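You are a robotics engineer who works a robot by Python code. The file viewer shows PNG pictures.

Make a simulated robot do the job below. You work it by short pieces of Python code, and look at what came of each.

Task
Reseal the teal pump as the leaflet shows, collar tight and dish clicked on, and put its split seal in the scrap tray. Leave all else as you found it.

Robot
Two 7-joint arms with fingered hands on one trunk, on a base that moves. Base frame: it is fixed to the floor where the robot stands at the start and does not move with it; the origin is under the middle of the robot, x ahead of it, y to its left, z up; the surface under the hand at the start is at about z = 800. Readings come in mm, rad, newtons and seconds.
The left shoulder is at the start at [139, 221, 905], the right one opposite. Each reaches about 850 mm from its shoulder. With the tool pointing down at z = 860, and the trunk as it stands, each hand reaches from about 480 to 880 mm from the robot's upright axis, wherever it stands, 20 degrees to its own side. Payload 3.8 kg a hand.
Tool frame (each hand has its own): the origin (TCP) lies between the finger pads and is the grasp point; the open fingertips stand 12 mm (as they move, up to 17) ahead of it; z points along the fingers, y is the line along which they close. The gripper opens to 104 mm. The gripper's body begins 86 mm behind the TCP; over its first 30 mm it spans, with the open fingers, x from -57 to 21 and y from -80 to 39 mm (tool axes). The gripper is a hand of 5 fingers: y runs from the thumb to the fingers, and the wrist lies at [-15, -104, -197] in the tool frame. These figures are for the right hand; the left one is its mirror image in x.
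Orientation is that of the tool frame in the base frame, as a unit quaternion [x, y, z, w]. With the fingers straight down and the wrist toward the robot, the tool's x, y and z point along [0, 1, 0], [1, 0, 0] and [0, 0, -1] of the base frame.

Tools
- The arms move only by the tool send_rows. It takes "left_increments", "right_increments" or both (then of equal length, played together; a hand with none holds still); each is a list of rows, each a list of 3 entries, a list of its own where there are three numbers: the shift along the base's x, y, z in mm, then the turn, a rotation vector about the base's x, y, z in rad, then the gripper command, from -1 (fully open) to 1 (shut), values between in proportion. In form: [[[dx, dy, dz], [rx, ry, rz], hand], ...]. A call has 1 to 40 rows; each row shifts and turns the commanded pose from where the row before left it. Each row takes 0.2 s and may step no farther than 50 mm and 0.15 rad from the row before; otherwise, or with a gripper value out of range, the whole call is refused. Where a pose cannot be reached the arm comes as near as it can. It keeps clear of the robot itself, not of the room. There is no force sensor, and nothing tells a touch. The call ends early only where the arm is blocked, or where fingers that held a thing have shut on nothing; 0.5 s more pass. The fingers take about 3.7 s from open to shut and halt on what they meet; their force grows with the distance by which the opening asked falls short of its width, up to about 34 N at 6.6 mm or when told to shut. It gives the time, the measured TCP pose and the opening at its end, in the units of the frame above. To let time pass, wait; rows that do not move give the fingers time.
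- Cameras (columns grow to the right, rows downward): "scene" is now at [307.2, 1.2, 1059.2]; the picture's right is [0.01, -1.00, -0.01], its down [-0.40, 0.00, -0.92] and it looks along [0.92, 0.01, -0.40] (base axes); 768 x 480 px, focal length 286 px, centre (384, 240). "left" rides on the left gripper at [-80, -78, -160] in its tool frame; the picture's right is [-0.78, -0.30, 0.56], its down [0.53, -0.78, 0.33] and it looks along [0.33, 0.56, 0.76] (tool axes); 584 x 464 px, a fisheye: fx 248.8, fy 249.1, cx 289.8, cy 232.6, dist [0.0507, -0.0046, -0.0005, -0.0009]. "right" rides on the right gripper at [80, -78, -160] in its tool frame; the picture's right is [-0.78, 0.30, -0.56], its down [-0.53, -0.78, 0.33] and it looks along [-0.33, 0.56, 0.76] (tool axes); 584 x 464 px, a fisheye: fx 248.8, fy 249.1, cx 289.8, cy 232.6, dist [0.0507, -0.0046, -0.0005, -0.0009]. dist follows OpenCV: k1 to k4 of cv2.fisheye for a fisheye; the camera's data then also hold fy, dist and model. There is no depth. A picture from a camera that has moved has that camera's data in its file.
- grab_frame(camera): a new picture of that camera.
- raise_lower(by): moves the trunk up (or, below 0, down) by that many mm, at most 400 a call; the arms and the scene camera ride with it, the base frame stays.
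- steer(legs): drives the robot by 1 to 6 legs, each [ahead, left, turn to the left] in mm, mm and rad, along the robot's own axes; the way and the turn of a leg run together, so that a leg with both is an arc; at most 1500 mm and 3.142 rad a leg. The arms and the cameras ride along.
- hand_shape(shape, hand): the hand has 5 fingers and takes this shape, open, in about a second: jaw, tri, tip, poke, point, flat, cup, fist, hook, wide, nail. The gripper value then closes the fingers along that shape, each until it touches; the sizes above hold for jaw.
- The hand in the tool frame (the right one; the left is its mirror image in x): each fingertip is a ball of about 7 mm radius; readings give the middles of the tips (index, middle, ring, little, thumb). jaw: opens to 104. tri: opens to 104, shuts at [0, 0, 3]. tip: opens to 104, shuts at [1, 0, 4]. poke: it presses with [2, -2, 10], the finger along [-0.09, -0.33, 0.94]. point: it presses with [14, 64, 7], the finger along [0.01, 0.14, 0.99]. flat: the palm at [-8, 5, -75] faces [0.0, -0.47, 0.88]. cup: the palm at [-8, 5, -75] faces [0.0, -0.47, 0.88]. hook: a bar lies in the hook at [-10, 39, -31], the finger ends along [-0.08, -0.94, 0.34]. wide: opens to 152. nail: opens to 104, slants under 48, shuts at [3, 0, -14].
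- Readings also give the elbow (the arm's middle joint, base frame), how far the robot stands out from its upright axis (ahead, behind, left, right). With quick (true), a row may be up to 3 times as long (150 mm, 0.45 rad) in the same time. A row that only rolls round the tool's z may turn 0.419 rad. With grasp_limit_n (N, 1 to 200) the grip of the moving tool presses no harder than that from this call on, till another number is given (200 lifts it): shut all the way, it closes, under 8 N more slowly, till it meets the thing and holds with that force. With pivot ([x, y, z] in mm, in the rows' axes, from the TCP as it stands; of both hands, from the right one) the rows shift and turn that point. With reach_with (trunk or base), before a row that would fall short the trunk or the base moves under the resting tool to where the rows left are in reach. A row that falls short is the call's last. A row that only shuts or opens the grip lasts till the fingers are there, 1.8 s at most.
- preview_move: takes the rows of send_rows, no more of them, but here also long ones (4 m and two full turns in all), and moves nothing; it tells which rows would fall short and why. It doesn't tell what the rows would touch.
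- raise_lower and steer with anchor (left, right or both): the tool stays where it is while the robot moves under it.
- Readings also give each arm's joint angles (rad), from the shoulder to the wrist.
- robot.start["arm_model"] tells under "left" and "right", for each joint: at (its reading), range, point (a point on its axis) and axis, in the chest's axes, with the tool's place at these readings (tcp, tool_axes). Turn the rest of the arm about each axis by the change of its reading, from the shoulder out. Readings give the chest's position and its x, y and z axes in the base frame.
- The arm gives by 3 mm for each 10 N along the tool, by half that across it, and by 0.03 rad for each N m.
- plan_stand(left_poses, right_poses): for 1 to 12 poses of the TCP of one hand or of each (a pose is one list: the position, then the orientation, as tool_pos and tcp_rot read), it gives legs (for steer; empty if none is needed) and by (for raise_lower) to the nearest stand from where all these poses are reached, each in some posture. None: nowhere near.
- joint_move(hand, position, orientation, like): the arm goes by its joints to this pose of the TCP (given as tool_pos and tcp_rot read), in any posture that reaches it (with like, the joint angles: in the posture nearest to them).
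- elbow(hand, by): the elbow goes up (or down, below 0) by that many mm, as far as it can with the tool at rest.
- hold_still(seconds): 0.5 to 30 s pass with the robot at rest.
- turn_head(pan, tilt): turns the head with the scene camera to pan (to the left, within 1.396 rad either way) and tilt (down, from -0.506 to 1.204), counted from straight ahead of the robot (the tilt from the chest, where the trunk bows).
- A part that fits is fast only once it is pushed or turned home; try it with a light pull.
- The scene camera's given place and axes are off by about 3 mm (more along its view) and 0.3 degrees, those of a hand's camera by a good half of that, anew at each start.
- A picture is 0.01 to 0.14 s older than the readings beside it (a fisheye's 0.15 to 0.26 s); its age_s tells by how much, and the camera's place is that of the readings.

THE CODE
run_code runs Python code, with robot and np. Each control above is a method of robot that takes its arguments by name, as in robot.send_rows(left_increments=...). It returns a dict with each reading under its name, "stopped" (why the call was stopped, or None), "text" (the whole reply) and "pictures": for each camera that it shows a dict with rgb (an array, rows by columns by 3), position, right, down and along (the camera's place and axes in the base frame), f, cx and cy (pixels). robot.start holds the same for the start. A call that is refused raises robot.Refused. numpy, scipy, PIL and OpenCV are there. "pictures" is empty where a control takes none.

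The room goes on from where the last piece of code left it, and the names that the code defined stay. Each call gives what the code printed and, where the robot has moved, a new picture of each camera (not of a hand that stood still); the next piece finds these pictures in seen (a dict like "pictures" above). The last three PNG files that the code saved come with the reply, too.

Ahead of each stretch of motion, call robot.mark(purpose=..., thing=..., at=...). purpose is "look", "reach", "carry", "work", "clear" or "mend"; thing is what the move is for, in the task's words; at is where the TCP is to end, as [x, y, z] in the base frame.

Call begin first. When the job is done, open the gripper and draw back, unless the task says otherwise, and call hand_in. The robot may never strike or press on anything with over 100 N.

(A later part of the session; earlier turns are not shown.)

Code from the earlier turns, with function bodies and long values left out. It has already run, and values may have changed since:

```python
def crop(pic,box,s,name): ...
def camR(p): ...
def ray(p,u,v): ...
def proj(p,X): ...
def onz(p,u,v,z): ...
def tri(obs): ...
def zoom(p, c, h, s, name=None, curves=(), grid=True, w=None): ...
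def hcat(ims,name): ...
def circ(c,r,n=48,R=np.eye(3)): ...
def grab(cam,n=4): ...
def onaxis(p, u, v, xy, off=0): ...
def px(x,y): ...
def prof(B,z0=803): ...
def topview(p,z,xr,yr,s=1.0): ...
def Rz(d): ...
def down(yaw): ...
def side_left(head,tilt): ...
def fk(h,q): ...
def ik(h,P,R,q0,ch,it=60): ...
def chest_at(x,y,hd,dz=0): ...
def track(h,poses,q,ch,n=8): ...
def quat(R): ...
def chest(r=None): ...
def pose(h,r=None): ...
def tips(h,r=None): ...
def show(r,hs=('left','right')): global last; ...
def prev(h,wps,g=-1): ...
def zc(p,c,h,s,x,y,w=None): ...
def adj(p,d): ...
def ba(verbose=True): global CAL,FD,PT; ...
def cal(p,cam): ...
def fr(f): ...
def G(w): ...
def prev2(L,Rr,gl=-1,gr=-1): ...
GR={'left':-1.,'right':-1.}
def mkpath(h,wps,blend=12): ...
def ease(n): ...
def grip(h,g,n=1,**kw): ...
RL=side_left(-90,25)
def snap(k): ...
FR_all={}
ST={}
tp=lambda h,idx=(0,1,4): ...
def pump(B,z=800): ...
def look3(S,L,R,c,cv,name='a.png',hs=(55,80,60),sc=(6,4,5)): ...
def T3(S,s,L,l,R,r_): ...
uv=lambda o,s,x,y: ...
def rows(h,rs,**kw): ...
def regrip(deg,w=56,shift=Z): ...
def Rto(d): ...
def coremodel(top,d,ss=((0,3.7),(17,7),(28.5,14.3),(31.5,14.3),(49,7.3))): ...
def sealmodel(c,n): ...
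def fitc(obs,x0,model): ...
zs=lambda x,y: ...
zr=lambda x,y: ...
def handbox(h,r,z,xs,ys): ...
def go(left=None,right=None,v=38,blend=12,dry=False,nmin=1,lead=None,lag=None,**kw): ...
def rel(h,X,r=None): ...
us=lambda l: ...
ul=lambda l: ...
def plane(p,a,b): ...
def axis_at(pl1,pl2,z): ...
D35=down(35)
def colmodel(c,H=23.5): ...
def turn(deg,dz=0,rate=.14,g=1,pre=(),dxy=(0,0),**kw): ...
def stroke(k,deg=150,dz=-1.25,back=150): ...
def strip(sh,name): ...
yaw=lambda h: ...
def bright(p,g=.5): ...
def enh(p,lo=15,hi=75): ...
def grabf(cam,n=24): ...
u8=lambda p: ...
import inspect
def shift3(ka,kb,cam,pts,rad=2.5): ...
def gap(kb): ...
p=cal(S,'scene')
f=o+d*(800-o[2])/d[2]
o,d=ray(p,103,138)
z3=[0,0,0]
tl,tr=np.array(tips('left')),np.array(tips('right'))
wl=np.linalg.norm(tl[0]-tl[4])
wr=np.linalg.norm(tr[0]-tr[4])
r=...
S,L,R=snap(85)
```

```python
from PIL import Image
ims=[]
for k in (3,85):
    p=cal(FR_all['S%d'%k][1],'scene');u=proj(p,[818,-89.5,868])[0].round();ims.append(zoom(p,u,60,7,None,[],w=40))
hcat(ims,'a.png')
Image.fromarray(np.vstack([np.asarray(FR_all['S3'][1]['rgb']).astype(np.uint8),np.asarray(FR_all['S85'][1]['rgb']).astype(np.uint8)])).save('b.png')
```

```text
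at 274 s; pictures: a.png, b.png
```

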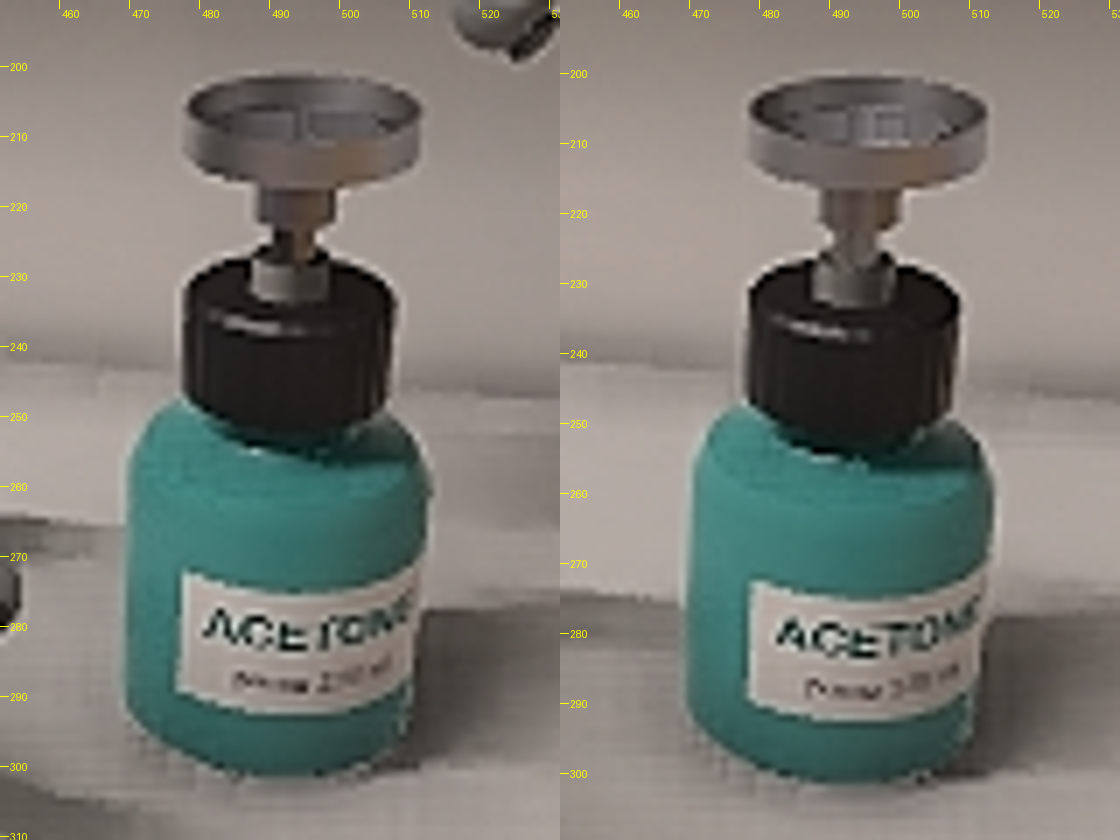

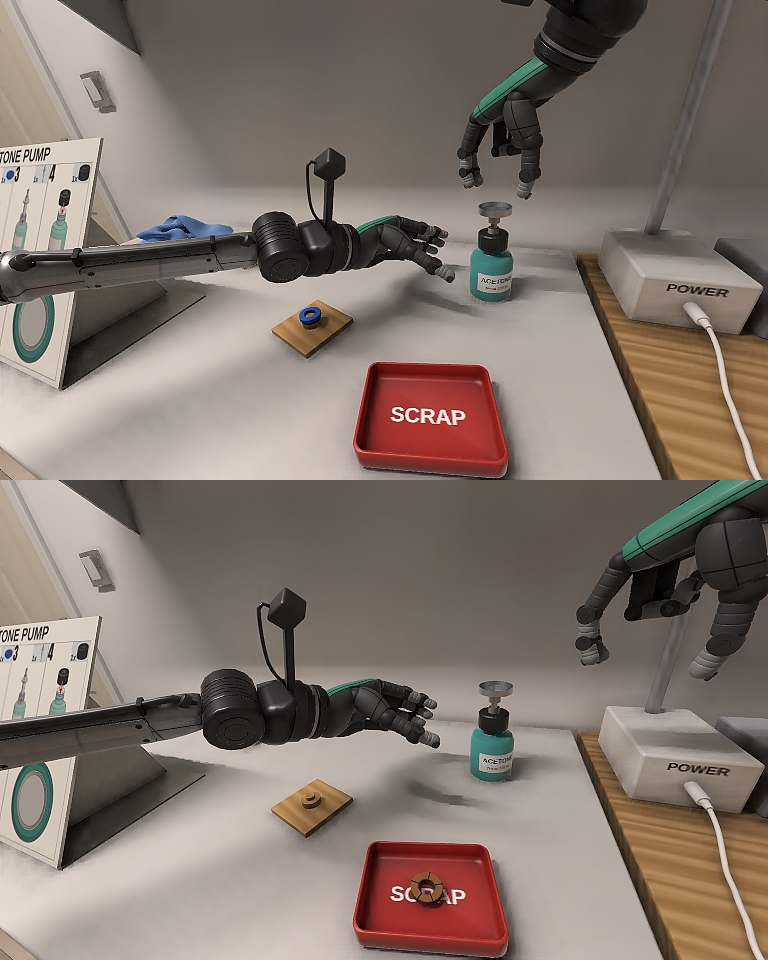

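Request:
hand_in()

```text
Handed in.
```

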